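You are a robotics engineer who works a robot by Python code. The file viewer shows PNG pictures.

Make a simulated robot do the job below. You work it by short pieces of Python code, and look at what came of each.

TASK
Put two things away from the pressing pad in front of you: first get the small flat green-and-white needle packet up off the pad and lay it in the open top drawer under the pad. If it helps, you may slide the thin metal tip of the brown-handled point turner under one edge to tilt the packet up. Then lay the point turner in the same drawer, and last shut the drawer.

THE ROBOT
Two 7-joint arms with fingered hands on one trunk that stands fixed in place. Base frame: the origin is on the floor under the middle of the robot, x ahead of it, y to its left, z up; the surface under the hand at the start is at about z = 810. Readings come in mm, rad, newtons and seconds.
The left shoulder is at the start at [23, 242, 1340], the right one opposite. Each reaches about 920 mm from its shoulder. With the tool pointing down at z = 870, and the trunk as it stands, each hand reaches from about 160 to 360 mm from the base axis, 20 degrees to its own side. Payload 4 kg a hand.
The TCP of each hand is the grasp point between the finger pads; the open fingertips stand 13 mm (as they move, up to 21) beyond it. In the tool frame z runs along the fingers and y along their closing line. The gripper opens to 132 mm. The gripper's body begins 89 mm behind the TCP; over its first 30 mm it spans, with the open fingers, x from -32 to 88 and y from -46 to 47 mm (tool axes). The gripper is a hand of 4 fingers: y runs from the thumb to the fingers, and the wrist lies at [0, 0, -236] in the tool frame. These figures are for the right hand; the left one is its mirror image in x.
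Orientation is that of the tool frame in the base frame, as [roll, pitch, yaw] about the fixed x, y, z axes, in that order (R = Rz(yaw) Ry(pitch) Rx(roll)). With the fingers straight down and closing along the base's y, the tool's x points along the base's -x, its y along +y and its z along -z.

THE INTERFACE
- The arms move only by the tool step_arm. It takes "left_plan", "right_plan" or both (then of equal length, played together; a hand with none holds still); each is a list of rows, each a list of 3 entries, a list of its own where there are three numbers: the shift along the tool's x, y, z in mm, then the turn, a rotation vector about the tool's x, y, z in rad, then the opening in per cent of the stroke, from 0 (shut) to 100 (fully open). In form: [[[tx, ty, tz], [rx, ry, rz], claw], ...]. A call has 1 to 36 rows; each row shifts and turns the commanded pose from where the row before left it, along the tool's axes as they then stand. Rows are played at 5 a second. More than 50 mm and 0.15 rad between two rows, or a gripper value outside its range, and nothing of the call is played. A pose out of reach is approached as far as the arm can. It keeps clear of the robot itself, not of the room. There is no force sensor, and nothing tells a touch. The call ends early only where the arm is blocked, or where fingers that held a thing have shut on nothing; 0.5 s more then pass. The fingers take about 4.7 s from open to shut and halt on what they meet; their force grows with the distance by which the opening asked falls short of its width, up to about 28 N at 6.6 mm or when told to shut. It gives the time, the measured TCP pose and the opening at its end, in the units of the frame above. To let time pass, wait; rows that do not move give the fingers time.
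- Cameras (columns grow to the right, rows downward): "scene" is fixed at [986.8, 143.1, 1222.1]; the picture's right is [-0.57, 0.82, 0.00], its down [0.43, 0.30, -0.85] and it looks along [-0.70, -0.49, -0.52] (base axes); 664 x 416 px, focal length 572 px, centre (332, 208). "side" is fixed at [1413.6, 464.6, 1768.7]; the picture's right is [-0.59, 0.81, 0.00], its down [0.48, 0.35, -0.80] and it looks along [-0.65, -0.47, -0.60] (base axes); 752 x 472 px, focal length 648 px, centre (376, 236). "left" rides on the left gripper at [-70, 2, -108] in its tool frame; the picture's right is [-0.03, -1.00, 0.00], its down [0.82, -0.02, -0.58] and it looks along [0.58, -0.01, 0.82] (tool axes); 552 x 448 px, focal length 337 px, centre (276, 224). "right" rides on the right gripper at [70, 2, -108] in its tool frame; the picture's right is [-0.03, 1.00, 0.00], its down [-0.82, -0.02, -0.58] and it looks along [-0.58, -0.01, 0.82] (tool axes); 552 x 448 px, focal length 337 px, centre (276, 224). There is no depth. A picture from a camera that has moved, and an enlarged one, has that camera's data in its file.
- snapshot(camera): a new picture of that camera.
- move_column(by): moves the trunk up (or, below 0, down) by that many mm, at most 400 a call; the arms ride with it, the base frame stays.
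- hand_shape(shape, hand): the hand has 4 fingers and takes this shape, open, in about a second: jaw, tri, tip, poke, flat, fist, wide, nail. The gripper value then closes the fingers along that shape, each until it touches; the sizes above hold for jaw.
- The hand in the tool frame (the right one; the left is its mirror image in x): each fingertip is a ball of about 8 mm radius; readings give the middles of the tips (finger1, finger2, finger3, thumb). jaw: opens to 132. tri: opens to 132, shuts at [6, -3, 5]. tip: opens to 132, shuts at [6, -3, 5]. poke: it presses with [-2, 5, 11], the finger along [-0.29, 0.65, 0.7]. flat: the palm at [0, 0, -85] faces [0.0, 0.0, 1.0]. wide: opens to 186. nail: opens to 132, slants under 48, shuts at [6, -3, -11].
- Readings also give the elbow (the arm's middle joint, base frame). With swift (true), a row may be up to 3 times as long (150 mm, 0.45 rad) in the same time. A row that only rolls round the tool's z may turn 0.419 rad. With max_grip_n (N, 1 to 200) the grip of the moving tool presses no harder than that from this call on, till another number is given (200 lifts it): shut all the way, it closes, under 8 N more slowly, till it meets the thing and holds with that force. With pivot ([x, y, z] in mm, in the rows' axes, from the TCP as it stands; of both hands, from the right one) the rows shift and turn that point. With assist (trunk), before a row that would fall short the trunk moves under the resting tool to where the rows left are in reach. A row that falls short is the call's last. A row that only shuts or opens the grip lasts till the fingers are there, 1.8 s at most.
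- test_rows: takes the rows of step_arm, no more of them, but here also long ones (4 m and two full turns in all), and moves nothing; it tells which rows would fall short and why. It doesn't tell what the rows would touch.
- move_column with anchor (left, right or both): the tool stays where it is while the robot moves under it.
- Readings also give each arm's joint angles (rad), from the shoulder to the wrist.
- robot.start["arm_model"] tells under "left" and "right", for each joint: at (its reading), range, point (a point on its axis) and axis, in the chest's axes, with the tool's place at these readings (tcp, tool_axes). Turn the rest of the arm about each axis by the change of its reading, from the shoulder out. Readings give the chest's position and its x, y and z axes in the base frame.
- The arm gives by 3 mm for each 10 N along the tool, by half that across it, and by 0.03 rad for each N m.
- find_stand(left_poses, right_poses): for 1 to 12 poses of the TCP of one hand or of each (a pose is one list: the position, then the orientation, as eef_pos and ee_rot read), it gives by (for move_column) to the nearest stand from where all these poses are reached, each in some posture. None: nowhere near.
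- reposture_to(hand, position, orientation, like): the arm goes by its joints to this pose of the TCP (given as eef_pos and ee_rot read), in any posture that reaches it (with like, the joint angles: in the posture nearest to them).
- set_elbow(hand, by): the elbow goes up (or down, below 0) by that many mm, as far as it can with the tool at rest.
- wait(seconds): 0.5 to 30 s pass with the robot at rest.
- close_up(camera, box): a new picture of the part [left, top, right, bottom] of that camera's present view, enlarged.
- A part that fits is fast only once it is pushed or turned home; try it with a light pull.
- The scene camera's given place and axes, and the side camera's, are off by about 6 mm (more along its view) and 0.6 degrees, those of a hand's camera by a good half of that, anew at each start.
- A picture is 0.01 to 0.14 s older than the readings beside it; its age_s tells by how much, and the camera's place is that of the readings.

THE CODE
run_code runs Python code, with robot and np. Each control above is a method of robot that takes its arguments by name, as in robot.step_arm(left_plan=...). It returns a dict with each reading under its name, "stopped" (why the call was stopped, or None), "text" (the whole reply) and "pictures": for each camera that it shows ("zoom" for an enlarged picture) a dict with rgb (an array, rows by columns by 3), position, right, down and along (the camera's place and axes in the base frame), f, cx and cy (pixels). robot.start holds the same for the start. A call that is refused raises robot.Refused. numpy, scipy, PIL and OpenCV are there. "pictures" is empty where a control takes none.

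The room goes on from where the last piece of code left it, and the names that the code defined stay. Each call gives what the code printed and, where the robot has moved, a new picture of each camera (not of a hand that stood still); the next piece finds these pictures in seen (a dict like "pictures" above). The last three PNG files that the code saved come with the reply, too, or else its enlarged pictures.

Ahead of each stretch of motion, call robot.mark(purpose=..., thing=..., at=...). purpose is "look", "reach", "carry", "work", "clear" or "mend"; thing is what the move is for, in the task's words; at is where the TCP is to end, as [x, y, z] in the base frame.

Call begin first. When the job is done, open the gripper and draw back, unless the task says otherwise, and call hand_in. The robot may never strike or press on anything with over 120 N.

Request:
begin()

```text
The code runs in /workdir/runs/start0.
t: 0.0
left_eef_pos: [395.0, -46.9, 871.3]
left_ee_rot: [-3.141, 0.001, 3.141]
left_grip_width: 132.0
left_shape: jaw
left_fingertips: [[-18.1, 73.6, 5.1], [18.2, 74.4, 5.3], [18.0, -74.2, 5.5], [-17.6, -73.6, 5.2]]
left_joint angles: [0.38, -0.133, -0.74, 1.569, 0.162, -1.927, 2.365]
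left_elbow: [167.1, 175.3, 1024.4]
right_eef_pos: [151.4, -628.7, 835.8]
right_ee_rot: [3.141, 0.0, 3.14]
right_grip_width: 131.7
right_shape: jaw
right_fingertips: [[18.6, 73.9, 4.7], [-18.2, 74.4, 4.5], [-17.5, -74.1, 5.0], [17.9, -73.7, 5.1]]
right_joint angles: [-0.607, 0.576, 0.759, 1.737, 0.806, -1.571, -2.072]
right_elbow: [-126.8, -453.5, 1094.9]
trunk travel left (down, up): [-566.0, 190.0]
chest position: [3.4, -0.8, 1338.8]
chest axes: [[0.9999, -0.0001, -0.0119], [0.0001, 1.0, 0.0001], [0.0119, -0.0001, 0.9999]]
at 0 s; pictures: scene, right, left, side
```

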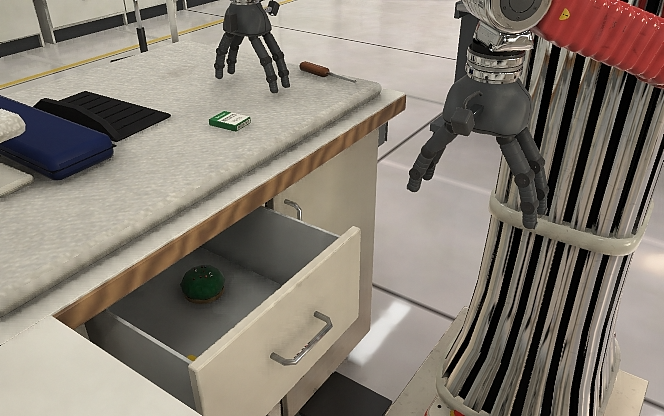

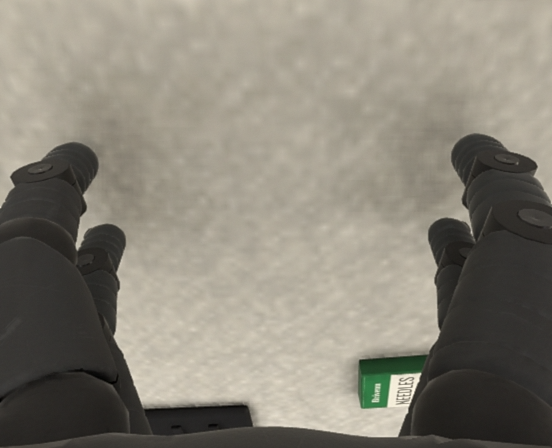

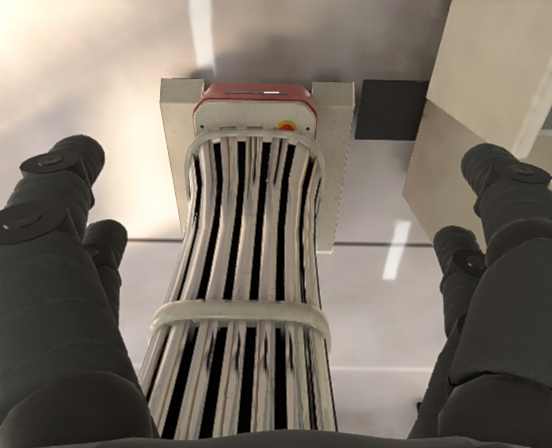

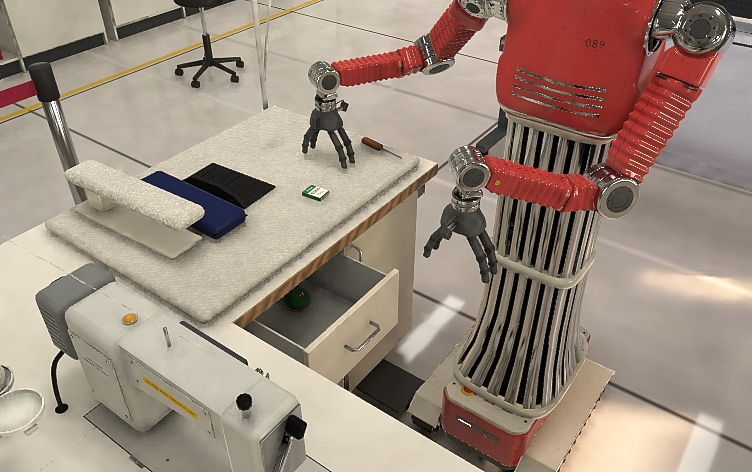

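```python
from PIL import Image
import json
print(robot.start.keys())
for k,v in robot.start['pictures'].items():
    print(k,{a:b for a,b in v.items() if a!='rgb'})
print(robot.start['arm_model'])
z1=robot.close_up(camera='scene',box=[190,90,290,153])
z2=robot.close_up(camera='scene',box=[285,40,395,109])
z3=robot.close_up(camera='scene',box=[60,180,400,416])
print(z1['text'])
```

```text
dict_keys(['stopped', 'text', 't', 'left_eef_pos', 'left_ee_rot', 'left_grip_width', 'left_shape', 'left_fingertips', 'left_joint angles', 'left_elbow', 'right_eef_pos', 'right_ee_rot', 'right_grip_width', 'right_shape', 'right_fingertips', 'right_joint angles', 'right_elbow', 'trunk travel left (down, up)', 'chest position', 'chest axes', 'pictures', 'arm_model'])
scene {'position': array([ 986.8,  143.1, 1222.1]), 'right': array([-0.5699,  0.8217,  0.    ]), 'down': array([ 0.4274,  0.2964, -0.8541]), 'along': array([-0.7018, -0.4868, -0.5201]), 'f': 571.5, 'cx': 332.0, 'cy': 208.0, 'age_s': 0.054}
right {'position': array([  81. , -627.1,  943.8]), 'right': array([2.600e-02, 9.997e-01, 4.000e-04]), 'down': array([ 0.8164, -0.0215,  0.5771]), 'along': array([ 0.5769, -0.0147, -0.8166]), 'f': 337.2, 'cx': 276.0, 'cy': 224.0, 'age_s': 0.021}
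left {'position': array([466.4, -45.4, 980.7]), 'right': array([ 2.500e-02, -9.997e-01,  4.000e-04]), 'down': array([-0.8159, -0.0202,  0.5778]), 'along': array([-0.5775, -0.0147, -0.8162]), 'f': 337.2, 'cx': 276.0, 'cy': 224.0, 'age_s': 0.044}
side {'position': array([1413.6,  464.6, 1768.7]), 'right': array([-0.589 ,  0.8081,  0.    ]), 'down': array([ 0.4829,  0.3519, -0.8019]), 'along': array([-0.648 , -0.4723, -0.5975]), 'f': 648.4, 'cx': 376.0, 'cy': 236.0, 'age_s': 0.079}
{'left': {'at': [0.38118, -0.13282, -0.74002, 1.56853, 0.16319, -1.92615, 2.36475], 'range': [[-1.15192, 2.96706], [-0.40143, 2.56563], [-2.56563, 2.56563], [0.03491, 2.51327], [-2.86234, 2.86234], [-2.00713, 2.00713], [-3.00197, 3.00197]], 'point': [[19.6, 170.5, 1.5], [19.6, 242.5, 1.5], [58.7, 228.4, -96.1], [170.2, 175.0, -312.8], [249.7, 101.2, -304.0], [394.6, -47.2, -225.0], [395.3, -47.2, -280.0]], 'axis': [[0.0, -1.0, 0.0001], [0.9281, 0.0, 0.3723], [-0.3691, 0.1325, 0.9199], [-0.6622, -0.732, -0.1603], [-0.653, 0.6686, -0.3557], [-0.7131, -0.701, -0.0086], [-0.012, 0.0, 0.9999]], 'slides': [False, False, False, False, False, False, False], 'tcp': [397.5, -47.2, -461.4], 'tool_axes': [[-0.9999, 0.0001, -0.012], [0.0001, 1.0, 0.0], [0.012, 0.0, -0.9999]]}, 'right': {'at': [-0.60825, 0.57596, 0.76009, 1.7373, 0.80599, -1.5701, -2.07083], 'range': [[-1.15192, 2.96706], [-0.40143, 2.56563], [-2.56563, 2.56563], [0.03491, 2.51327], [-2.86234, 2.86234], [-2.00713, 2.00713], [-3.00197, 3.00197]], 'point': [[19.6, -170.3, 1.5], [19.6, -242.3, 1.5], [-31.3, -300.1, -71.5], [-124.9, -452.7, -245.2], [-43.6, -522.3, -265.6], [151.1, -628.8, -263.5], [151.8, -628.8, -318.5]], 'axis': [[0.0, -1.0, 0.0001], [-0.8209, 0.0, 0.5711], [-0.479, -0.5447, -0.6884], [-0.3401, -0.6078, 0.7176], [0.8774, -0.4796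, 0.0096], [-0.4796, -0.8775, -0.0056], [0.0119, 0.0, -0.9999]], 'slides': [False, False, False, False, False, False, False], 'tcp': [153.9, -628.8, -499.8], 'tool_axes': [[-0.9999, 0.0001, -0.0119], [0.0001, 1.0, 0.0], [0.0119, 0.0, -0.9999]]}}
6.60 times; it has an f, cx and cy of its own
at 0 s; pictures: 002_zoom.png, 003_zoom.png, 004_zoom.png
```

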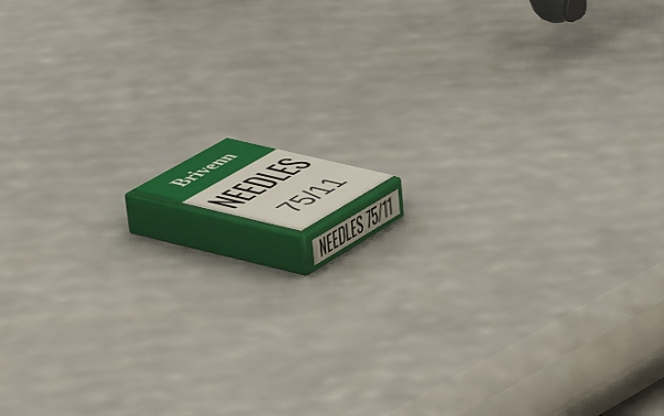

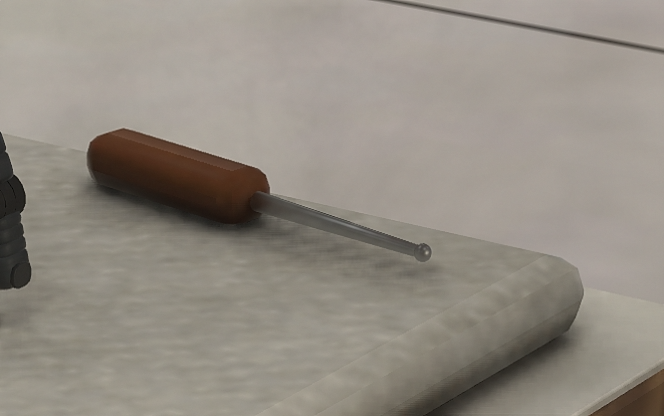

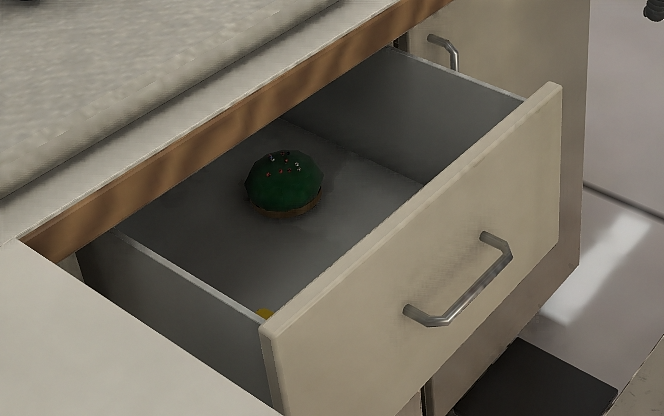

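```python
z4=robot.close_up(camera='side',box=[270,160,380,229])
z5=robot.close_up(camera='side',box=[330,115,440,184])
z6=robot.close_up(camera='side',box=[210,240,440,384])
for z in (z1,z2,z3,z4,z5,z6):
    p=z['pictures']['zoom']; print(p['rgb'].shape,p['f'],p['cx'],p['cy'])
```

```text
(416, 664, 3) 3773.6 939.5 779.2
(416, 664, 3) 3445.4 283.8 1012.9
(416, 664, 3) 1007.3 511.8 49.4
(472, 752, 3) 4432.7 724.7 519.7
(472, 752, 3) 4432.7 314.5 827.3
(472, 752, 3) 2120.0 542.7 -12.5
at 0 s; pictures: 005_zoom.png, 006_zoom.png, 007_zoom.png
```

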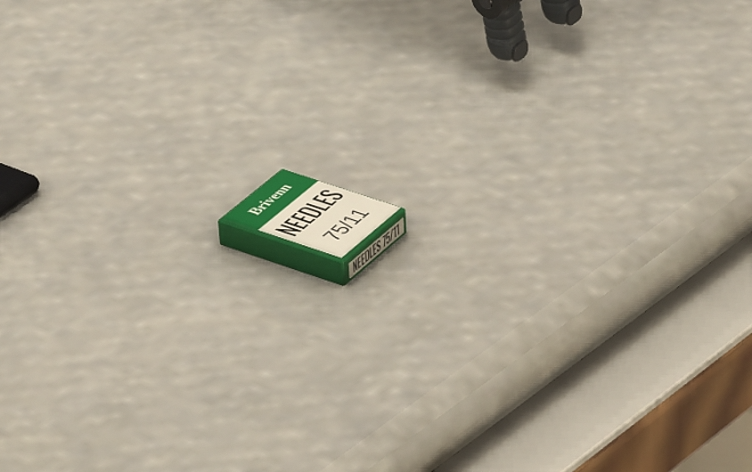

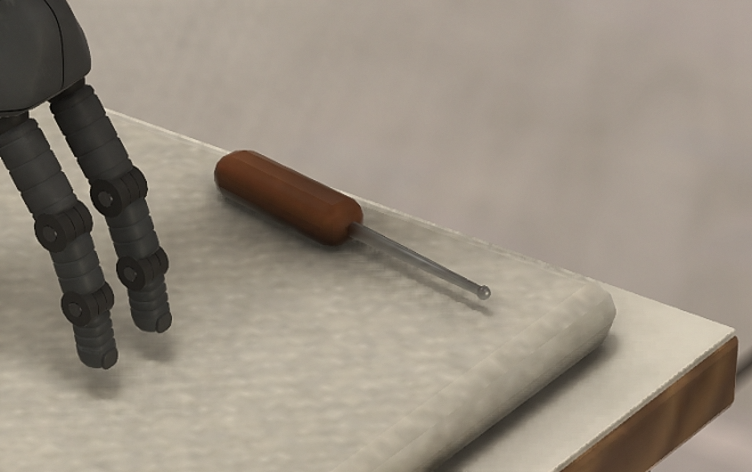

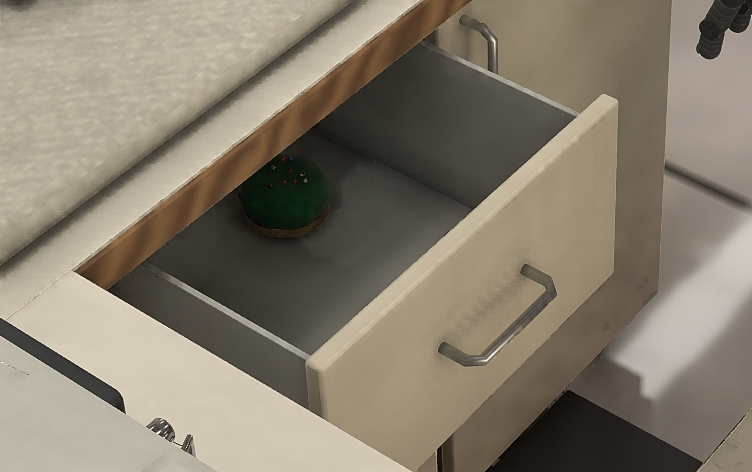

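```python
from scipy.spatial.transform import Rotation as Rot
def ray(p,u,v):
    d=np.array(p['along'])+np.array(p['right'])*(u-p['cx'])/p['f']+np.array(p['down'])*(v-p['cy'])/p['f']
    return np.array(p['position'],float),d/np.linalg.norm(d)
def onz(p,u,v,z):
    o,d=ray(p,u,v); return o+d*(z-o[2])/d[2]
def onax(p,u,v,ax,z):
    o,d=ray(p,u,v); return o+d*(z-o[ax])/d[ax]
def tri(*obs):
    A=np.zeros((3,3));b=np.zeros(3);rs=[]
    for p,u,v in obs:
        o,d=ray(p,u,v);M=np.eye(3)-np.outer(d,d);A+=M;b+=M@o;rs.append((o,M))
    x=np.linalg.solve(A,b)
    return x.round(1),[round(float(np.linalg.norm(M@(x-o))),1) for o,M in rs]
def proj(p,X):
    d=np.array(X,float)-p['position']; z=d@p['along']
    return np.array([p['cx']+p['f']*(d@p['right'])/z,p['cy']+p['f']*(d@p['down'])/z])
Z=lambda z:z['pictures']['zoom']
S=robot.start['pictures']
print('packet')
for a,b in [((126,194),(219,214)),((227,138),(282,169)),((400,177),(405,209)),((305,232),(343,260)),((305,275),(343,286)),((130,233),(220,244))]:
    print(tri((Z(z1),*a),(Z(z4),*b)), onz(Z(z1),*a,820).round(1), onz(Z(z4),*b,820).round(1))
print('turner')
for a,b in [((423,252),(484,292)),((255,201),(353,230)),((92,155),(220,170))]:
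    print(tri((Z(z2),*a),(Z(z5),*b)), onz(Z(z2),*a,820).round(1), onz(Z(z5),*b,820).round(1))
print('drawer')
for n,a,b in [('front top far outer',(562,86),(618,99)),('front top far inner',(549,82),(603,95)),('front top near outer',(272,335),(320,368)),('front top near inner',(260,327),(307,358)),('front bot far',(558,241),(613,273)),('h1',(484,237),(525,270)),('h2',(408,311),(444,348)),('h3',(508,254),(552,292)),('h4',(440,322),(481,361)),('side far at front',(525,99),(578,113)),('side near at front',(264,319),(308,355)),('table corner',(17,239),(74,271)),('pincushion',(284,180),(285,190))]:
    print(n,tri((Z(z3),*a),(Z(z6),*b)))
# fingertips
def Rm(e): return Rot.from_euler('xyz',e).as_matrix()
for h in ('left','right'):
    R=Rm(robot.start[h+'_ee_rot']);P=np.array(robot.start[h+'_eef_pos'])
    for t in robot.start[h+'_fingertips']:
        X=P+R@np.array(t); print(h,X.round(1),proj(S['scene'],X).round(1),proj(S['side'],X).round(1),proj(Z(z5),X).round(1),proj(Z(z2),X).round(1))
z7=robot.close_up(camera='right',box=[330,330,460,435])
z8=robot.close_up(camera='scene',box=[195,30,305,99])
z9=robot.close_up(camera='scene',box=[390,140,560,246])
```

```text
packet
(array([ 380.7, -524.7,  857.4]), [0.7, 0.7]) [ 317.5 -593.3  820. ] [ 339.1 -565.6  820. ]
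(array([ 348.6, -520.5,  862.8]), [0.7, 0.7]) [ 271.7 -599.3  820. ] [ 299.1 -567.2  820. ]
(array([ 347.3, -461.7,  865.8]), [0.3, 0.3]) [ 265.4 -539.5  820. ] [ 293.  -508.6  820. ]
(array([ 386.9, -457.7,  865.8]), [0.7, 0.7]) [ 309.  -534.7  820. ] [ 335.6 -504.8  820. ]
(array([ 389.1, -456.7,  855.8]), [0.5, 0.5]) [ 330.1 -515.1  820. ] [ 349.5 -493.   820. ]
(array([ 388.9, -516.9,  851.5]), [1.3, 1.3]) [ 336.3 -572.9  820. ] [ 355.2 -550.9  820. ]
turner
(array([  95.2, -416.3,  861.9]), [4.7, 4.7]) [  -7.  -486.6  820. ] [  32.5 -452.3  820. ]
(array([  87.8, -486.9,  863.6]), [4.1, 4.1]) [ -19.3 -567.6  820. ] [  21.5 -529.2  820. ]
(array([  77.9, -562.7,  863.2]), [3.1, 3.1]) [ -28.8 -650.   820. ] [  12.  -609.2  820. ]
drawer
front top far outer (array([ 443.7, -181.9,  803.7]), [5.0, 5.0])
front top far inner (array([ 454.5, -187.1,  811.6]), [4.6, 4.6])
front top near outer (array([ 714. , -226.4,  741.9]), [7.6, 7.6])
front top near inner (array([ 712.8, -238.5,  741.7]), [6.8, 6.8])
front bot far (array([ 539.3, -120.9,  747.3]), [8.0, 8.0])
h1 (array([728. , -49.1, 933.2]), [1.4, 1.4])
h2 (array([ 677. , -148.2,  777.4]), [7.7, 7.7])
h3 (array([771. ,  -3. , 979.2]), [4.4, 4.4])
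h4 (array([762. , -51.1, 899.6]), [8.0, 8.0])
side far at front (array([ 478.5, -192.1,  808.3]), [4.7, 4.7])
side near at front (array([ 707.1, -242.2,  739.5]), [8.3, 8.3])
table corner (array([ 776.7, -379.7,  789.8]), [6.5, 6.5])
pincushion (array([ 529.9, -424.1,  655.3]), [6.3, 6.3])
left [413.1  26.7 866.2] [537.1 229.6] [485.5 276.2] [1062.8 1102.3] [1520.4 1142.9]
left [376.8  27.5 865.9] [547.6 215.9] [493.7 267.8] [1119.4 1044.5] [1583.7 1060.5]
left [ 377.  -121.1  865.8] [432.5 181.3] [435.8 243.5] [723.5 878.9] [889.7 851.9]
left [ 412.6 -120.5  866.2] [420.3 192.4] [427.7 251.3] [668.  931.6] [815.9 918.8]
right [ 132.9 -554.8  831.1] [288.6  89. ] [351.9 157.9] [150.1 293.6] [ 22.  295.4]
right [ 169.7 -554.3  831.3] [277.   94.2] [344.1 163.1] [ 96.7 329.2] [-47.8 327. ]
right [ 168.8 -702.8  830.8] [222.   80.1] [305.  148.2] [-171.2  227. ] [-379.3  242.1]
right [ 133.4 -702.4  830.7] [233.9  75.7] [312.9 143.6] [-117.   195.6] [-307.5  215.4]
at 0 s; pictures: 008_zoom.png, 009_zoom.png, 010_zoom.png
```

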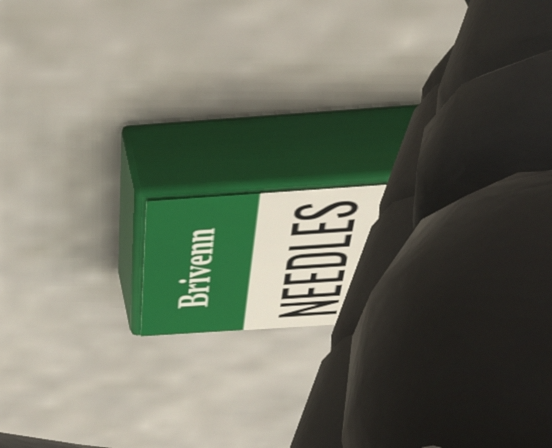

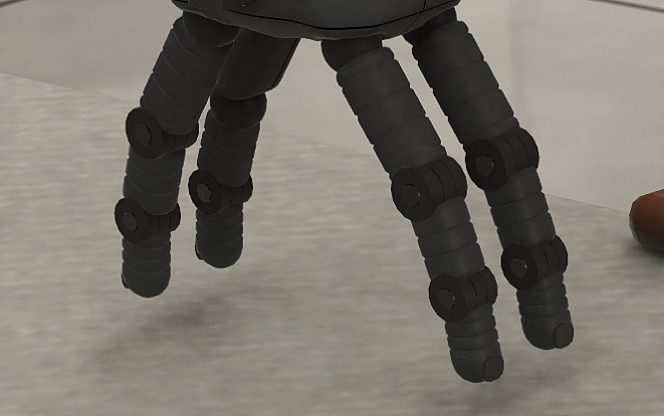

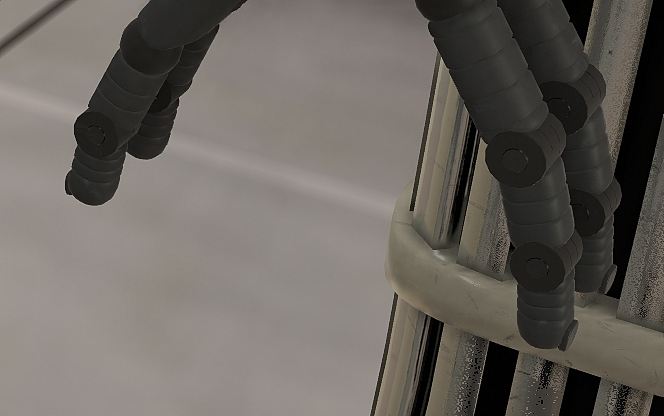

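```python
z10=robot.close_up(camera='side',box=[275,110,385,179])
z11=robot.close_up(camera='side',box=[405,225,515,294])
for z in (z7,z8,z9,z10,z11):
    p=Z(z); print(p['rgb'].shape,p['f'],p['cx'],p['cy'])
```

```text
(448, 552, 3) 1431.7 -229.3 -449.0
(416, 664, 3) 3445.4 826.4 1073.2
(416, 664, 3) 2232.1 -226.5 266.6
(472, 752, 3) 4432.7 690.5 861.5
(472, 752, 3) 4432.7 -198.3 75.3
at 0 s; pictures: 011_zoom.png, 012_zoom.png
```

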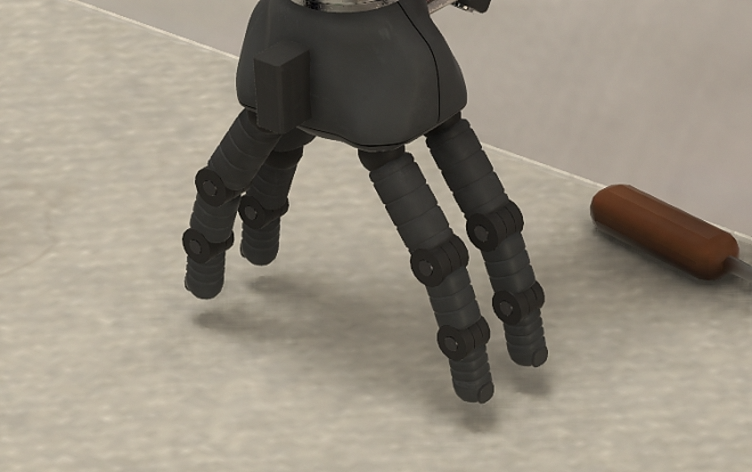

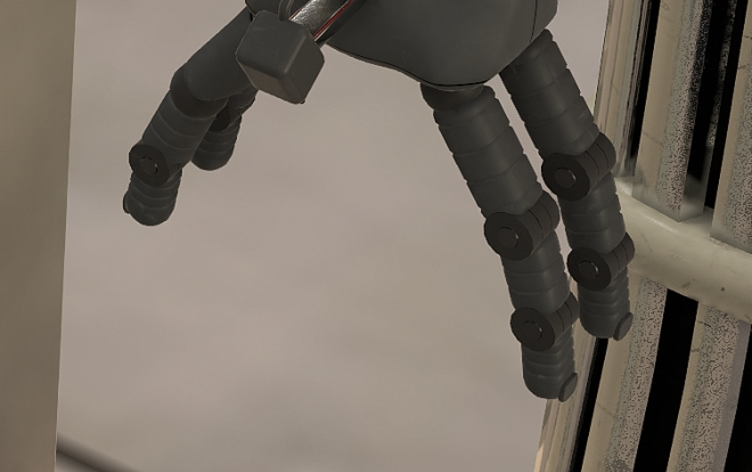

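```python
from scipy.optimize import least_squares
tips={}
for h in ('left','right'):
    R=Rm(robot.start[h+'_ee_rot']);P=np.array(robot.start[h+'_eef_pos'])
    tips[h]=[P+R@np.array(t) for t in robot.start[h+'_fingertips']]
known=[]
for X,a,b in zip(tips['right'],[(547,326),(476,357),(146,275),(219,246)],[(527,347),(472,383),(205,279),(259,246)]):
    known+= [('scene',Z(z8),a,X),('side',Z(z10),b,X)]
for X,a,b in zip(tips['left'],[(544,323),(590,270),(149,138),(95,182)],[(548,375),(604,314),(209,147),(151,202)]):
    known+= [('scene',Z(z9),a,X),('side',Z(z11),b,X)]
for X,a in zip(tips['right'],[(477,159),(450,240),(104,245),(73,167)]):
    known+=[('right',S['right'],a,X)]
for c,p,a,X in known: print(c,a,proj(p,X).round(1))
unk={
 'pA':[('scene',Z(z1),(126,194)),('side',Z(z4),(219,214)),('right',Z(z7),(133,334))],
 'pB':[('scene',Z(z1),(227,138)),('side',Z(z4),(282,169)),('right',Z(z7),(137,192))],
 'pC':[('scene',Z(z1),(400,177)),('side',Z(z4),(405,209))],
 'pD':[('scene',Z(z1),(305,232)),('side',Z(z4),(343,260))],
 'pDb':[('scene',Z(z1),(305,275)),('side',Z(z4),(343,286))],
 'pAb':[('scene',Z(z1),(130,233)),('side',Z(z4),(220,244)),('right',Z(z7),(118,270))],
 'ball':[('scene',Z(z2),(423,252)),('side',Z(z5),(484,292))],
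 'neck':[('scene',Z(z2),(255,201)),('side',Z(z5),(353,230))],
}
for n,a,b in [('front top far outer',(562,86),(618,99)),('front top far inner',(549,82),(603,95)),('front top near outer',(272,335),(320,368)),('front top near inner',(260,327),(307,358)),('front bot far',(558,241),(613,273)),('h1',(484,237),(525,270)),('h2',(408,311),(444,348)),('h3',(508,254),(552,292)),('h4',(440,322),(481,361)),('side far at front',(525,99),(578,113)),('side near at front',(264,319),(308,355)),('table corner',(17,239),(74,271))]:
    unk[n]=[('scene',Z(z3),a),('side',Z(z6),b)]
cams=['scene','side','right']
def corr(p,c):
    q=dict(p);R=Rot.from_rotvec(c[3:6]).as_matrix()
    q['position']=np.array(p['position'])+c[:3]
    for k in('right','down','along'): q[k]=R@np.array(p[k])
    return q
names=list(unk)
def res(x):
    C={c:x[6*i:6*i+6] for i,c in enumerate(cams)};r=[]
    for c in cams:
        s=0.55 if c=='right' else 1
        r+=list(C[c][:3]/(6*s))+list(C[c][3:]/(0.008*s))
    for c,p,a,X in known: r+=list((proj(corr(p,C[c]),X)-a)/2.5)
    for i,n in enumerate(names):
        X=x[18+3*i:21+3*i]
        for c,p,a in unk[n]: r+=list((proj(corr(p,C[c]),X)-a)/2.5)
    return np.array(r)
x0=np.concatenate([np.zeros(18)]+[tri(*[(p,*a) for c,p,a in unk[n]])[0] for n in names])
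sol=least_squares(res,x0,loss='soft_l1',x_scale='jac')
C={c:sol.x[6*i:6*i+6] for i,c in enumerate(cams)}
print(C,sol.cost)
for i,n in enumerate(names): print(n,sol.x[18+3*i:21+3*i].round(1))
print(res(sol.x).round(1))
```

```text
scene (547, 326) [564.6 355.7]
side (527, 347) [526.1 327.8]
scene (476, 357) [494.8 387.3]
side (472, 383) [472.7 363.4]
scene (146, 275) [163.3 302.4]
side (205, 279) [204.8 261.2]
scene (219, 246) [235.1 275.7]
side (259, 246) [259.  229.8]
scene (544, 323) [574.6 350.8]
side (548, 375) [550.  350.3]
scene (590, 270) [615.7 297.4]
side (604, 314) [606.6 292.5]
scene (149, 138) [166.  162.3]
side (209, 147) [210.7 126.9]
scene (95, 182) [118.2 205.7]
side (151, 202) [155.2 179.6]
right (477, 159) [481.3 156.5]
right (450, 240) [454.2 238.2]
right (104, 245) [104.  242.9]
right (73, 167) [ 74.5 167. ]
{'scene': array([ 2.30779773e+00,  8.47071384e+00,  1.13573919e+00,  2.86987292e-03,
       -7.06953814e-03, -1.34886593e-03]), 'side': array([-3.28270335e+00,  3.81408949e-01, -7.65635529e-01, -8.02255435e-04,
        4.34880325e-03,  2.50555781e-03]), 'right': array([-9.43905047e-01,  9.20192929e-01,  5.02917956e-01,  1.95939185e-05,
        3.91729633e-04,  8.18552397e-04])} 8.182838049209217
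pA [ 332.5 -570.5  821.4]
pB [ 289.1 -575.   821.2]
pC [ 286.4 -513.2  823.5]
pD [ 329.1 -508.6  823.8]
pDb [ 329.8 -509.2  811.7]
pAb [ 333.2 -570.5  809.8]
ball [  23.  -459.3  822.9]
neck [  13.4 -536.1  823.7]
front top far outer [ 352.3 -235.5  724.3]
front top far inner [ 361.9 -243.2  730.9]
front top near outer [ 705.4 -232.1  729.1]
front top near inner [ 703.8 -245.   728.2]
front bot far [ 373.6 -221.6  563.4]
h1 [ 478.9 -231.2  643. ]
h2 [ 583.1 -226.8  648.6]
h3 [ 517.9 -178.5  681.8]
h4 [ 620.8 -163.1  707.7]
side far at front [ 372.9 -259.8  712.2]
side near at front [ 692.6 -254.9  717.6]
table corner [ 770.3 -387.5  779.3]
[ 0.4  1.4  0.2  0.4 -0.9 -0.2 -0.5  0.1 -0.1 -0.1  0.5  0.3 -0.3  0.3
  0.2  0.   0.1  0.2 -0.4 -0.1 -0.4 -0.2  0.1  0.2  0.2 -0.4  0.3 -0.6
 -0.  -0.  -0.2  0.4  0.1  0.7  1.1  0.  -0.2 -0.6 -0.6  0.2  0.2  0.7
 -1.6  0.1 -0.2  0.6  0.8 -0.4  0.6 -0.4  0.  -0.1  0.3 -0.2 -0.4 -0.4
  0.2  0.7  0.2 -0.6  0.   1.5 -0.2  0.1 -0.   0.4  0.1 -0.5 -0.   0.1
 -0.   0.   0.1 -0.  -0.3  0.1  0.5 -0.2 -0.1  0.   0.1 -0.  -0.2  0.1
 -0.1 -0.3  0.2 -0.1  0.1  0.  -0.1 -0.   0.4  0.  -0.5 -0.   0.   0.
 -0.  -0.   0.   0.  -0.  -0.  -0.  -0.1  0.   0.1 -0.  -0.5  0.   0.5
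  0.1  0.2 -0.1 -0.1 -0.1  0.   0.1 -0.  -0.  -0.2  0.   0.2  0.2  0.1
 -0.2 -0.1  0.1  0.2 -0.1 -0.2  0.6  0.1 -0.5 -0.1  0.   0.4 -0.  -0.4
  0.  -0.1 -0.   0.1]
at 0 s; pictures: none, as the robot has not moved
```

```python
sc=lambda z:corr(Z(z),C['scene']); sd=lambda z:corr(Z(z),C['side'])
print('front top z=728')
for a in [(562,86),(549,82),(272,335),(260,327)]: print(onz(sc(z3),*a,728).round(1))
for a in [(618,99),(603,95),(320,368),(307,358)]: print(onz(sd(z6),*a,728).round(1))
print('side wall tops z=716')
for a in [(525,99),(390,46),(264,319),(118,233)]: print(onz(sc(z3),*a,716).round(1))
for a in [(578,113),(422,42),(308,355),(143,262)]: print(onz(sd(z6),*a,716).round(1))
print('floor/far wall x=379')
for a in [(280,118),(423,184)]: print(onax(sc(z3),*a,0,379).round(1))
for a in [(320,135),(472,208)]: print(onax(sd(z6),*a,0,379).round(1))
print('cushion',tri((sc(z3),284,183),(sd(z6),285,192)))
print('table edge')
for a in [(17,239),(400,0)]: print(onz(sc(z3),*a,785).round(1))
for a in [(74,271),(450,0)]: print(onz(sd(z6),*a,785).round(1))
print('turner')
for a in [(423,252),(255,201),(92,155)]: print(onz(sc(z2),*a,822).round(1))
for a in [(484,292),(353,230),(220,170)]: print(onz(sd(z5),*a,822).round(1))
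z12=robot.close_up(camera='scene',box=[160,245,270,314])
z13=robot.close_up(camera='scene',box=[250,300,360,369])
z14=robot.close_up(camera='side',box=[310,295,420,364])
```

```text
front top z=728
[ 357.1 -232.7  728. ]
[ 358.3 -245.6  728. ]
[ 704.8 -232.9  728. ]
[ 704.5 -244.3  728. ]
[ 356.2 -233.   728. ]
[ 359.  -245.1  728. ]
[ 704.5 -233.   728. ]
[ 702.9 -245.9  728. ]
side wall tops z=716
[ 377.9 -258.   716. ]
[ 377.1 -415.2  716. ]
[ 691.1 -256.9  716. ]
[ 693.1 -408.4  716. ]
[ 376.3 -256.3  716. ]
[ 378.3 -409.4  716. ]
[ 692.2 -255.4  716. ]
[ 693.7 -409.4  716. ]
floor/far wall x=379
[ 379.  -588.9  561.4]
[ 379.  -382.5  562.2]
[ 379.  -530.2  557.1]
[ 379.  -361.3  562.2]
cushion (array([ 461.4, -497.1,  566.7]), [0.7, 0.7])
table edge
[ 773.3 -380.3  785. ]
[ 395.  -382.3  785. ]
[ 773.8 -382.6  785. ]
[ 391.9 -367.8  785. ]
turner
[  20.8 -460.8  822. ]
[   9.4 -539.4  822. ]
[ 7.000e-01 -6.192e+02  8.220e+02]
[  21.6 -460.1  822. ]
[  10.6 -537.4  822. ]
[   1.1 -617.9  822. ]
at 0 s; pictures: 013_zoom.png, 014_zoom.png, 015_zoom.png
```

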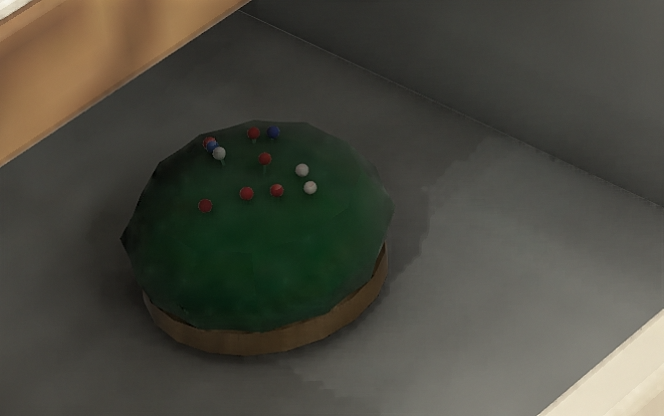

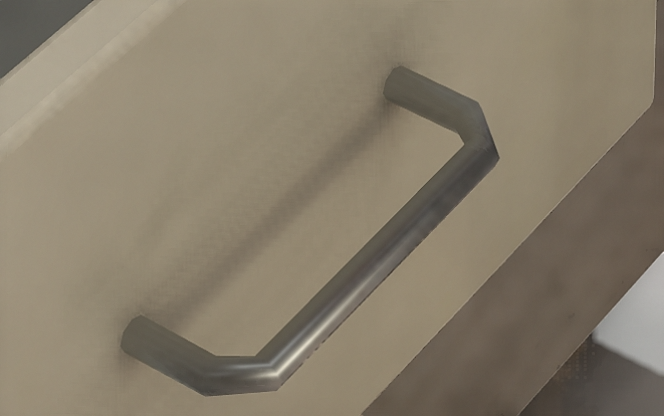

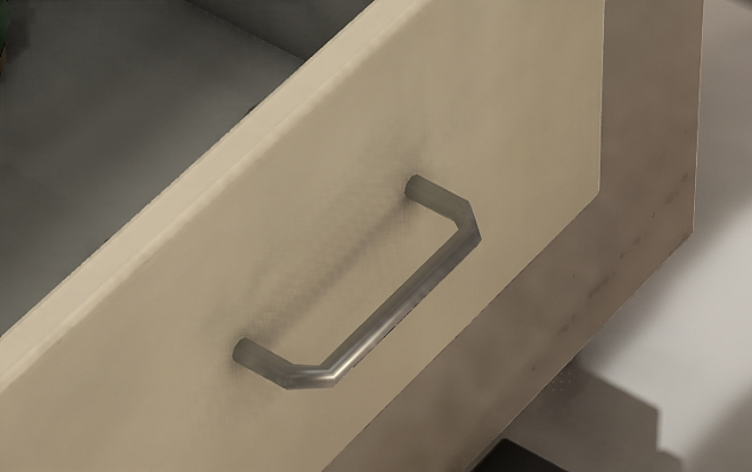

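```python
print('yellow',onz(sc(z3),265,313,568).round(1),'bit',onz(sd(z14),251,108,575).round(1))
print('handle posts',onax(sc(z13),394,84,1,-233).round(1),onax(sc(z13),133,335,1,-233).round(1),onax(sd(z14),412,187,1,-233).round(1),onax(sd(z14),241,351,1,-233).round(1))
print('bar',onz(sc(z13),483,152,641).round(1),onz(sc(z13),268,373,641).round(1),onz(sd(z14),470,235,641).round(1),onz(sd(z14),328,377,641).round(1))
print('front bottom',onax(sc(z3),558,241,1,-233).round(1),onax(sd(z14),599,192,1,-233).round(1))
AM=robot.start['arm_model']
def fk(h,q,chest=None,cax=None):
    m=AM[h];T=np.eye(4);pts=[]
    for i in range(7):
        p=np.array(m['point'][i]);a=np.array(m['axis'][i]);a=a/np.linalg.norm(a)
        pts.append((T@np.r_[p,1])[:3])
        R=Rot.from_rotvec(a*(q[i]-m['at'][i])).as_matrix();Ti=np.eye(4);Ti[:3,:3]=R;Ti[:3,3]=p-R@p;T=T@Ti
    tcp=(T@np.r_[m['tcp'],1])[:3];Rt=T[:3,:3]@np.array(m['tool_axes']).T
    c=np.array(chest if chest is not None else robot.start['chest position']);A=np.array(cax if cax is not None else robot.start['chest axes']).T
    return c+A@tcp,A@Rt,[c+A@p for p in pts]
print(fk('right',robot.start['right_joint angles']))
def Rdown(yaw_deg): return Rot.from_euler('xyz',[np.pi,0,np.radians(yaw_deg)]).as_matrix()
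def pose(P,R): return list(map(float,P))+list(map(float,Rot.from_matrix(R).as_euler('xyz')))
for ps in ([pose([309,-542,824],Rdown(93))],[pose([5,-578,826],Rdown(83))],[pose([500,-316,576],Rdown(180))],[pose([600,-316,576],Rdown(180))],[pose([440,-316,576],Rdown(0))],[pose([520,-316,576],Rdown(0))]):
    print(ps[0][:3],robot.find_stand(right_poses=ps)['text'])
z15=robot.close_up(camera='scene',box=[250,80,430,193])
z16=robot.close_up(camera='scene',box=[40,270,220,383])
z17=robot.close_up(camera='side',box=[320,150,480,250])
```

```text
yellow [ 598.8 -380.5  568. ] bit [ 425.  -351.3  575. ]
handle posts [ 478.4 -233.   642.7] [ 578.6 -233.   642.3] [ 478.1 -233.   641.5] [ 577.8 -233.   640.5]
bar [ 484.1 -202.3  641. ] [ 569.3 -201.6  641. ] [ 485. -202.  641.] [ 570.  -200.8  641. ]
front bottom [ 355.6 -233.   544.4] [ 355.3 -233.   543.1]
(array([ 151.63013114, -629.14631295,  836.97996429]), array([[-9.99940424e-01, -1.52137560e-03, -3.11378157e-04],
       [-1.52053818e-03,  9.99998215e-01,  1.13633840e-03],
       [ 3.09636985e-04,  1.13682050e-03, -9.99940930e-01]]), [array([  22.99886, -171.10211, 1340.04958]), array([  22.991669 , -243.10211  , 1340.0423799]), array([ -28.68584948, -300.89328914, 1267.58684524]), array([-124.12833288, -453.45395514, 1094.8641136 ]), array([ -43.0376963 , -523.00258428, 1073.48858398]), array([ 151.71596704, -629.4147834 , 1073.28948738]), array([ 151.74426935, -629.35225745, 1018.28668124])])
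[309.0, -542.0, 824.0] by: 0.0
[5.0, -578.0, 826.0] by: 0.0
[500.0, -316.0, 576.0] by: -300.0
[600.0, -316.0, 576.0] by: -400.0
[440.0, -316.0, 576.0] by: -200.0
[520.0, -316.0, 576.0] by: -300.0
at 0 s; pictures: scene, side, 022_zoom.png, 023_zoom.png, 024_zoom.png
```

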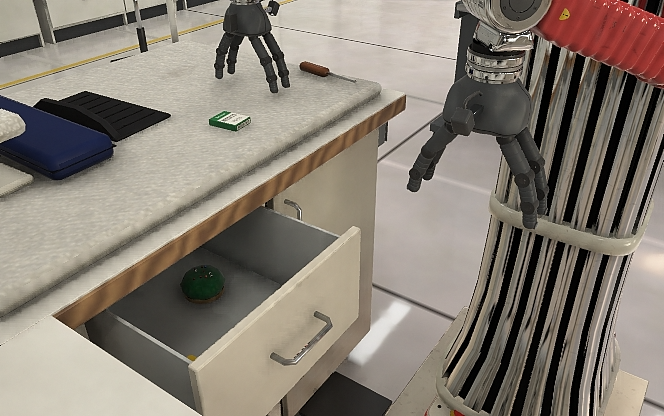

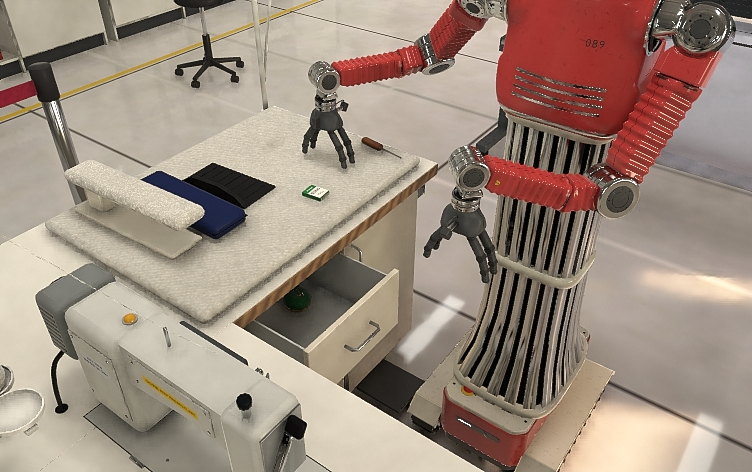

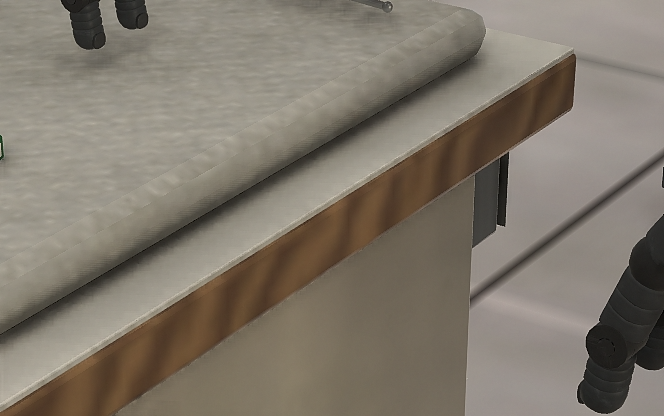

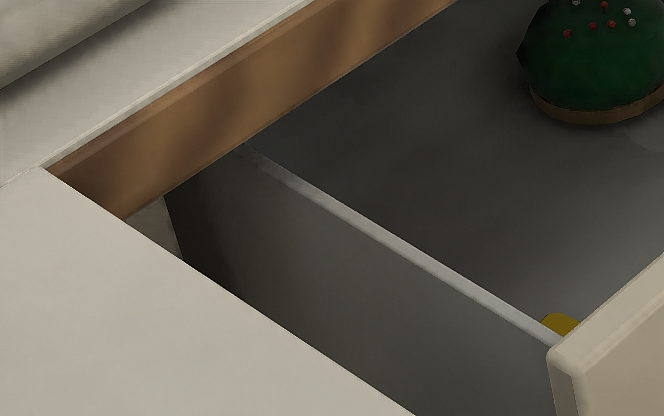

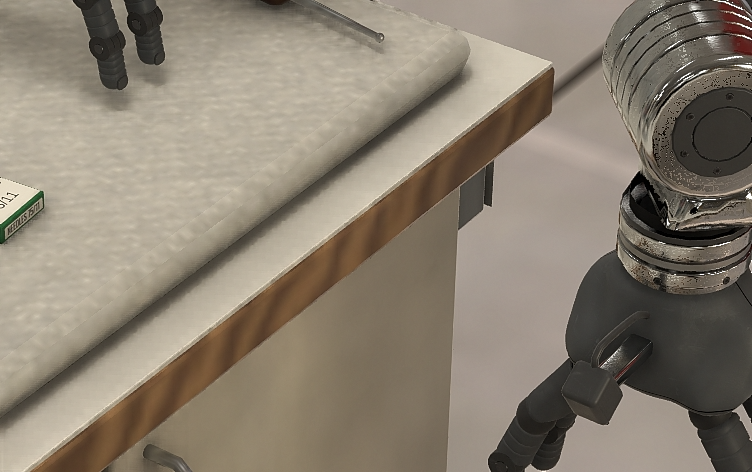

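```python
print('far corner',tri((sc(z15),574,50),(sd(z17),552,63)),tri((sc(z15),574,109),(sd(z17),551,113)))
for z in (780,785,790):
    print(z,onz(sc(z15),574,50,z).round(1),onz(sd(z17),552,63,z).round(1),onz(sc(z16),39,166,z).round(1),onz(sd(z6),74,271,z).round(1),onz(sc(z16),310,0,z).round(1),onz(sc(z15),0,408,z).round(1))
print('door edge',tri((sc(z15),474,175),(sd(z17),460,187)))
print('door handle post',tri((sc(z3),431,38),(sd(z6),464,21)))
print('door bottom corner',tri((sc(z3),579,265),(sd(z6),658,291)))
def rows_to(P0,R0,way,step=40,ang=0.13):
    """way: list of (P,R,claw[,n]); straight segments; returns rows"""
    rows=[];P=np.array(P0,float);R=np.array(R0)
    for w in way:
        P1,R1,cl=np.array(w[0],float),np.array(w[1]),w[2]
        rv=Rot.from_matrix(R.T@R1).as_rotvec()
        n=max(1,int(np.ceil(np.linalg.norm(P1-P)/step)),int(np.ceil(np.linalg.norm(rv)/ang)))
        if len(w)>3: n=max(n,w[3])
        Pa,Ra=P.copy(),R.copy()
        for i in range(1,n+1):
            Pi=Pa+(P1-Pa)*i/n;Ri=Ra@Rot.from_rotvec(rv*i/n).as_matrix()
            rows.append([(R.T@(Pi-P)).tolist(),Rot.from_matrix(R.T@Ri).as_rotvec().tolist(),float(cl)])
            P,R=Pi,Ri
    return rows
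P0=np.array(robot.start['right_eef_pos']);R0=Rm(robot.start['right_ee_rot'])
r=rows_to(P0,R0,[([309,-542,870],Rdown(93),50),([309,-542,824],Rdown(93),50),([309,-542,870],Rdown(93),50),([500,-316,870],Rdown(180),50),([500,-316,700],Rdown(180),50),([500,-316,650],Rdown(180),50),([500,-316,576],Rdown(180),50)],step=1000,ang=3)
t=robot.test_rows(right_plan=r);print(t)
```

```text
far corner (array([ -77. , -392.1,  780.9]), [0.1, 0.1]) (array([ -75.4, -389. ,  745.3]), [0.5, 0.5])
780 [ -79.1 -393.   780. ] [ -78.3 -393.   780. ] [ 770.9 -388.   780. ] [ 770.6 -387.   780. ] [ 670.2 -387.2  780. ] [ 431.4 -389.9  780. ]
785 [ -67.  -386.9  785. ] [ -70.8 -388.7  785. ] [ 773.4 -381.9  785. ] [ 773.8 -382.6  785. ] [ 673.8 -381.1  785. ] [ 437.7 -383.7  785. ]
790 [ -55.  -380.7  790. ] [ -63.3 -384.3  790. ] [ 775.8 -375.8  790. ] [ 777.1 -378.3  790. ] [ 677.4 -375.1  790. ] [ 444.  -377.6  790. ]
door edge (array([  19.8, -399. ,  734.1]), [1.5, 1.5])
door handle post (array([ 307. , -422.6,  687.5]), [0.1, 0.1])
door bottom corner (array([ -17.9, -420.4,  115.3]), [0.2, 0.2])
{'stopped': None, 'text': 'right hand would fall short: row 7 (row 7: the arm is stretched; short by 42.0 mm and 0.0 rad; the last pose is in reach with the trunk moved by -150.0 mm; with assist the robot looks for a place from which the rows are in reach)\nright fingertips at the last pose, as now bent (base frame): [[481.0, -242.0, 572.0], [517.0, -242.0, 572.0], [518.0, -390.0, 572.0], [482.0, -390.0, 572.0]]', 'right hand would fall short': 'row 7 (row 7: the arm is stretched; short by 42.0 mm and 0.0 rad; the last pose is in reach with the trunk moved by -150.0 mm; with assist the robot looks for a place from which the rows are in reach)', 'right fingertips at the last pose, as now bent (base frame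)': [[481.0, -242.0, 572.0], [517.0, -242.0, 572.0], [518.0, -390.0, 572.0], [482.0, -390.0, 572.0]], 'pictures': {}}
at 0 s; pictures: scene, side
```

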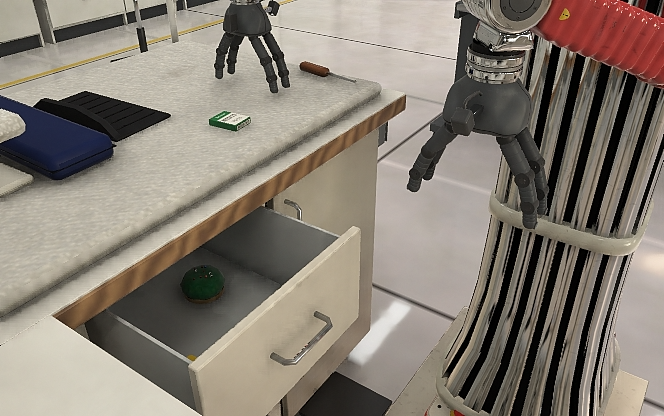

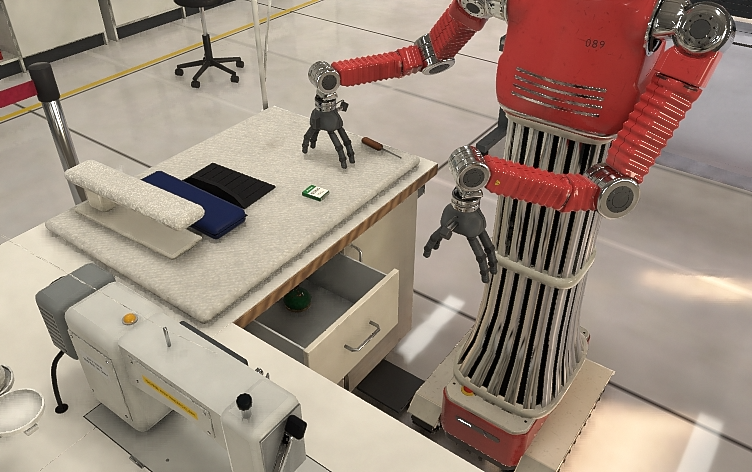

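```python
from scipy.interpolate import PchipInterpolator
state=dict(robot.start)
def cur(h='right'): return np.array(state[h+'_eef_pos'],float),Rm(state[h+'_ee_rot'])
def show(r):
    global state
    state.update({k:v for k,v in r.items() if k!='pictures'})
    print(r['text'])
def poses_to_rows(P,R,ps):
    rows=[]
    for Pi,Ri,cl in ps:
        rows.append([(R.T@(Pi-P)).tolist(),Rot.from_matrix(R.T@Ri).as_rotvec().tolist(),float(cl)]);P,R=Pi,Ri
    return rows
def smooth(P0,R0,keys,claw):
    """keys: (row index, P, R); pchip with rest at both ends"""
    ts=[0]+[k[0] for k in keys]
    Y=[np.r_[P0,0,0,0]]+[np.r_[k[1],Rot.from_matrix(k[2]@R0.T).as_rotvec()] for k in keys]
    ts=[-1]+ts+[ts[-1]+1];Y=[Y[0]]+Y+[Y[-1]]
    f=PchipInterpolator(ts,np.array(Y))
    ps=[]
    for i in range(1,keys[-1][0]+1):
        y=f(i);ps.append((y[:3],Rot.from_rotvec(y[3:]).as_matrix()@R0,claw(i) if callable(claw) else claw))
    rows=poses_to_rows(P0,R0,ps)
    print('max step',round(max(np.linalg.norm(r[0]) for r in rows),1),'max turn',round(max(np.linalg.norm(r[1]) for r in rows),3))
    return rows,ps
def tipsw(h='right'):
    P,R=cur(h);return np.array([P+R@np.array(t) for t in state[h+'_fingertips']])
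P,R=cur()
rows,ps=smooth(P,R,[(4,[180,-612,858],Rdown(160)),(12,[285,-555,866],Rdown(109)),(16,[309.3,-541.8,860],Rdown(93))],48)
print(robot.test_rows(right_plan=rows)['text'])
robot.mark(purpose='reach',thing='needle packet',at=[309.3,-541.8,824])
show(robot.step_arm(right_plan=rows))
print(tipsw())
```

```text
max step 17.5 max turn 0.122
every row is in reach
right fingertips at the last pose, as now bent (base frame): [[382.0, -520.0, 856.0], [384.0, -556.0, 856.0], [236.0, -564.0, 856.0], [234.0, -528.0, 856.0]]
t: 4.2
left_eef_pos: [395.4, -46.9, 871.1]
left_ee_rot: [-3.141, 0.001, 3.141]
left_grip_width: 132.0
left_shape: jaw
left_fingertips: [[-18.1, 73.6, 5.1], [18.2, 74.4, 5.3], [18.0, -74.2, 5.5], [-17.6, -73.6, 5.2]]
left_joint angles: [0.382, -0.133, -0.74, 1.566, 0.164, -1.925, 2.365]
left_elbow: [167.1, 175.3, 1024.4]
right_eef_pos: [307.9, -540.6, 858.8]
right_ee_rot: [3.142, -0.002, 1.627]
right_grip_width: 63.7
right_shape: jaw
right_fingertips: [[18.7, 38.8, 4.8], [-18.3, 40.4, 4.9], [-18.0, -40.4, 5.0], [18.2, -39.5, 5.8]]
right_joint angles: [-0.009, 0.323, 0.625, 1.772, 0.295, -1.936, -0.595]
right_elbow: [39.8, -374.2, 1009.6]
right joints allow a turn about the tool's z of: [4.887, -3.142]
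trunk travel left (down, up): [-566.0, 190.0]
chest position: [3.6, -0.7, 1339.1]
chest axes: [[0.9999, -0.0001, -0.012], [0.0001, 1.0, 0.0], [0.012, 0.0, 0.9999]]
[[ 345.5857846  -519.74050385  854.02160496]
 [ 349.26164318 -556.59192934  853.84695347]
 [ 268.57233353 -560.8311379   853.7804672 ]
 [ 267.43699915 -524.6362338   853.05250221]]
at 4 s; pictures: scene, right, side
```

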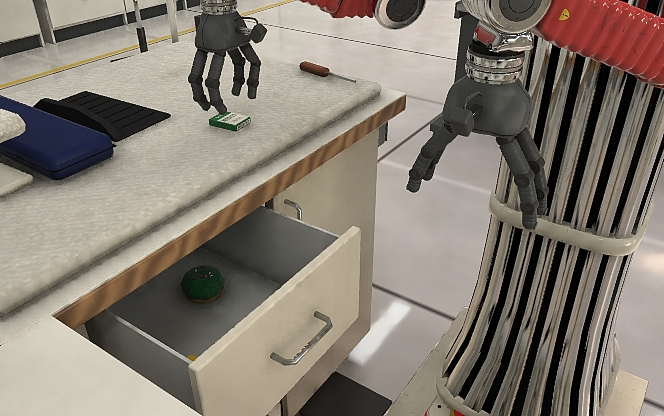

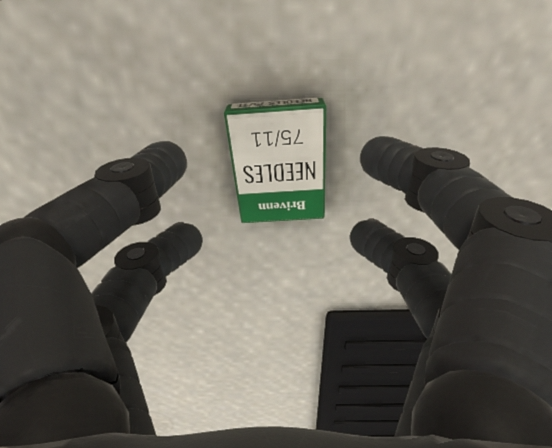

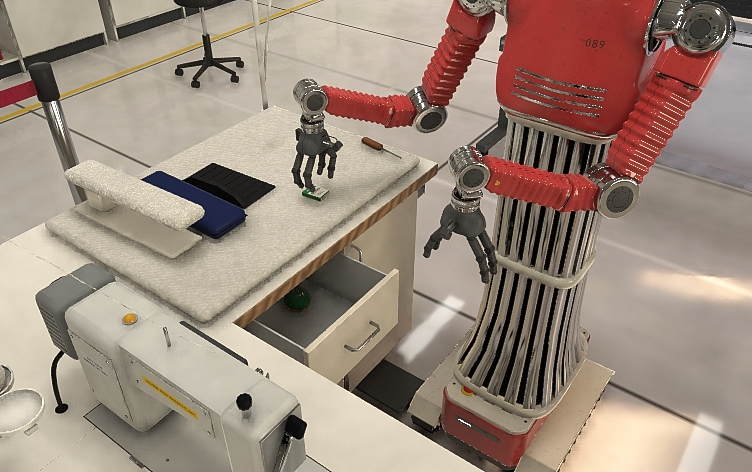

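```python
Rs=Rm(robot.start['right_ee_rot'])
Ct=np.r_[Rs.T@C['right'][:3],Rs.T@C['right'][3:]]
def hc(p):
    R=cur()[1];return corr(p,np.r_[R@Ct[:3],R@Ct[3:]])
h1=hc(seen['right'])
for X in tipsw(): print(proj(h1,X).round(1))
for n,a,b,c in [('A',(325,219),(126,194),(219,214)),('B',(241,222),(227,138),(282,169)),('C',(224,110),(400,177),(405,209)),('D',(326,105),(305,232),(343,260))]:
    print(n,onz(h1,*a,822.5).round(1),tri((h1,*a),(sc(z1),*b),(sd(z4),*c)))
zz=robot.close_up(camera='right',box=[180,80,370,234])
```

```text
[381.  159.2]
[371.4 238.9]
[184.3 241.9]
[169.5 164.3]
A [ 334.3 -568.   822.5] (array([ 334.2, -568.5,  823.1]), [0.7, 0.9, 1.4])
B [ 290.2 -571.3  822.5] (array([ 290.6, -573. ,  822. ]), [1.2, 0.6, 0.7])
C [ 284.5 -513.1  822.5] (array([ 285.1, -513.7,  822.8]), [0.9, 0.5, 0.4])
D [ 328.  -509.6  822.5] (array([ 328.1, -509.6,  823. ]), [0.2, 0.3, 0.4])
at 4 s; pictures: 031_zoom.png
```

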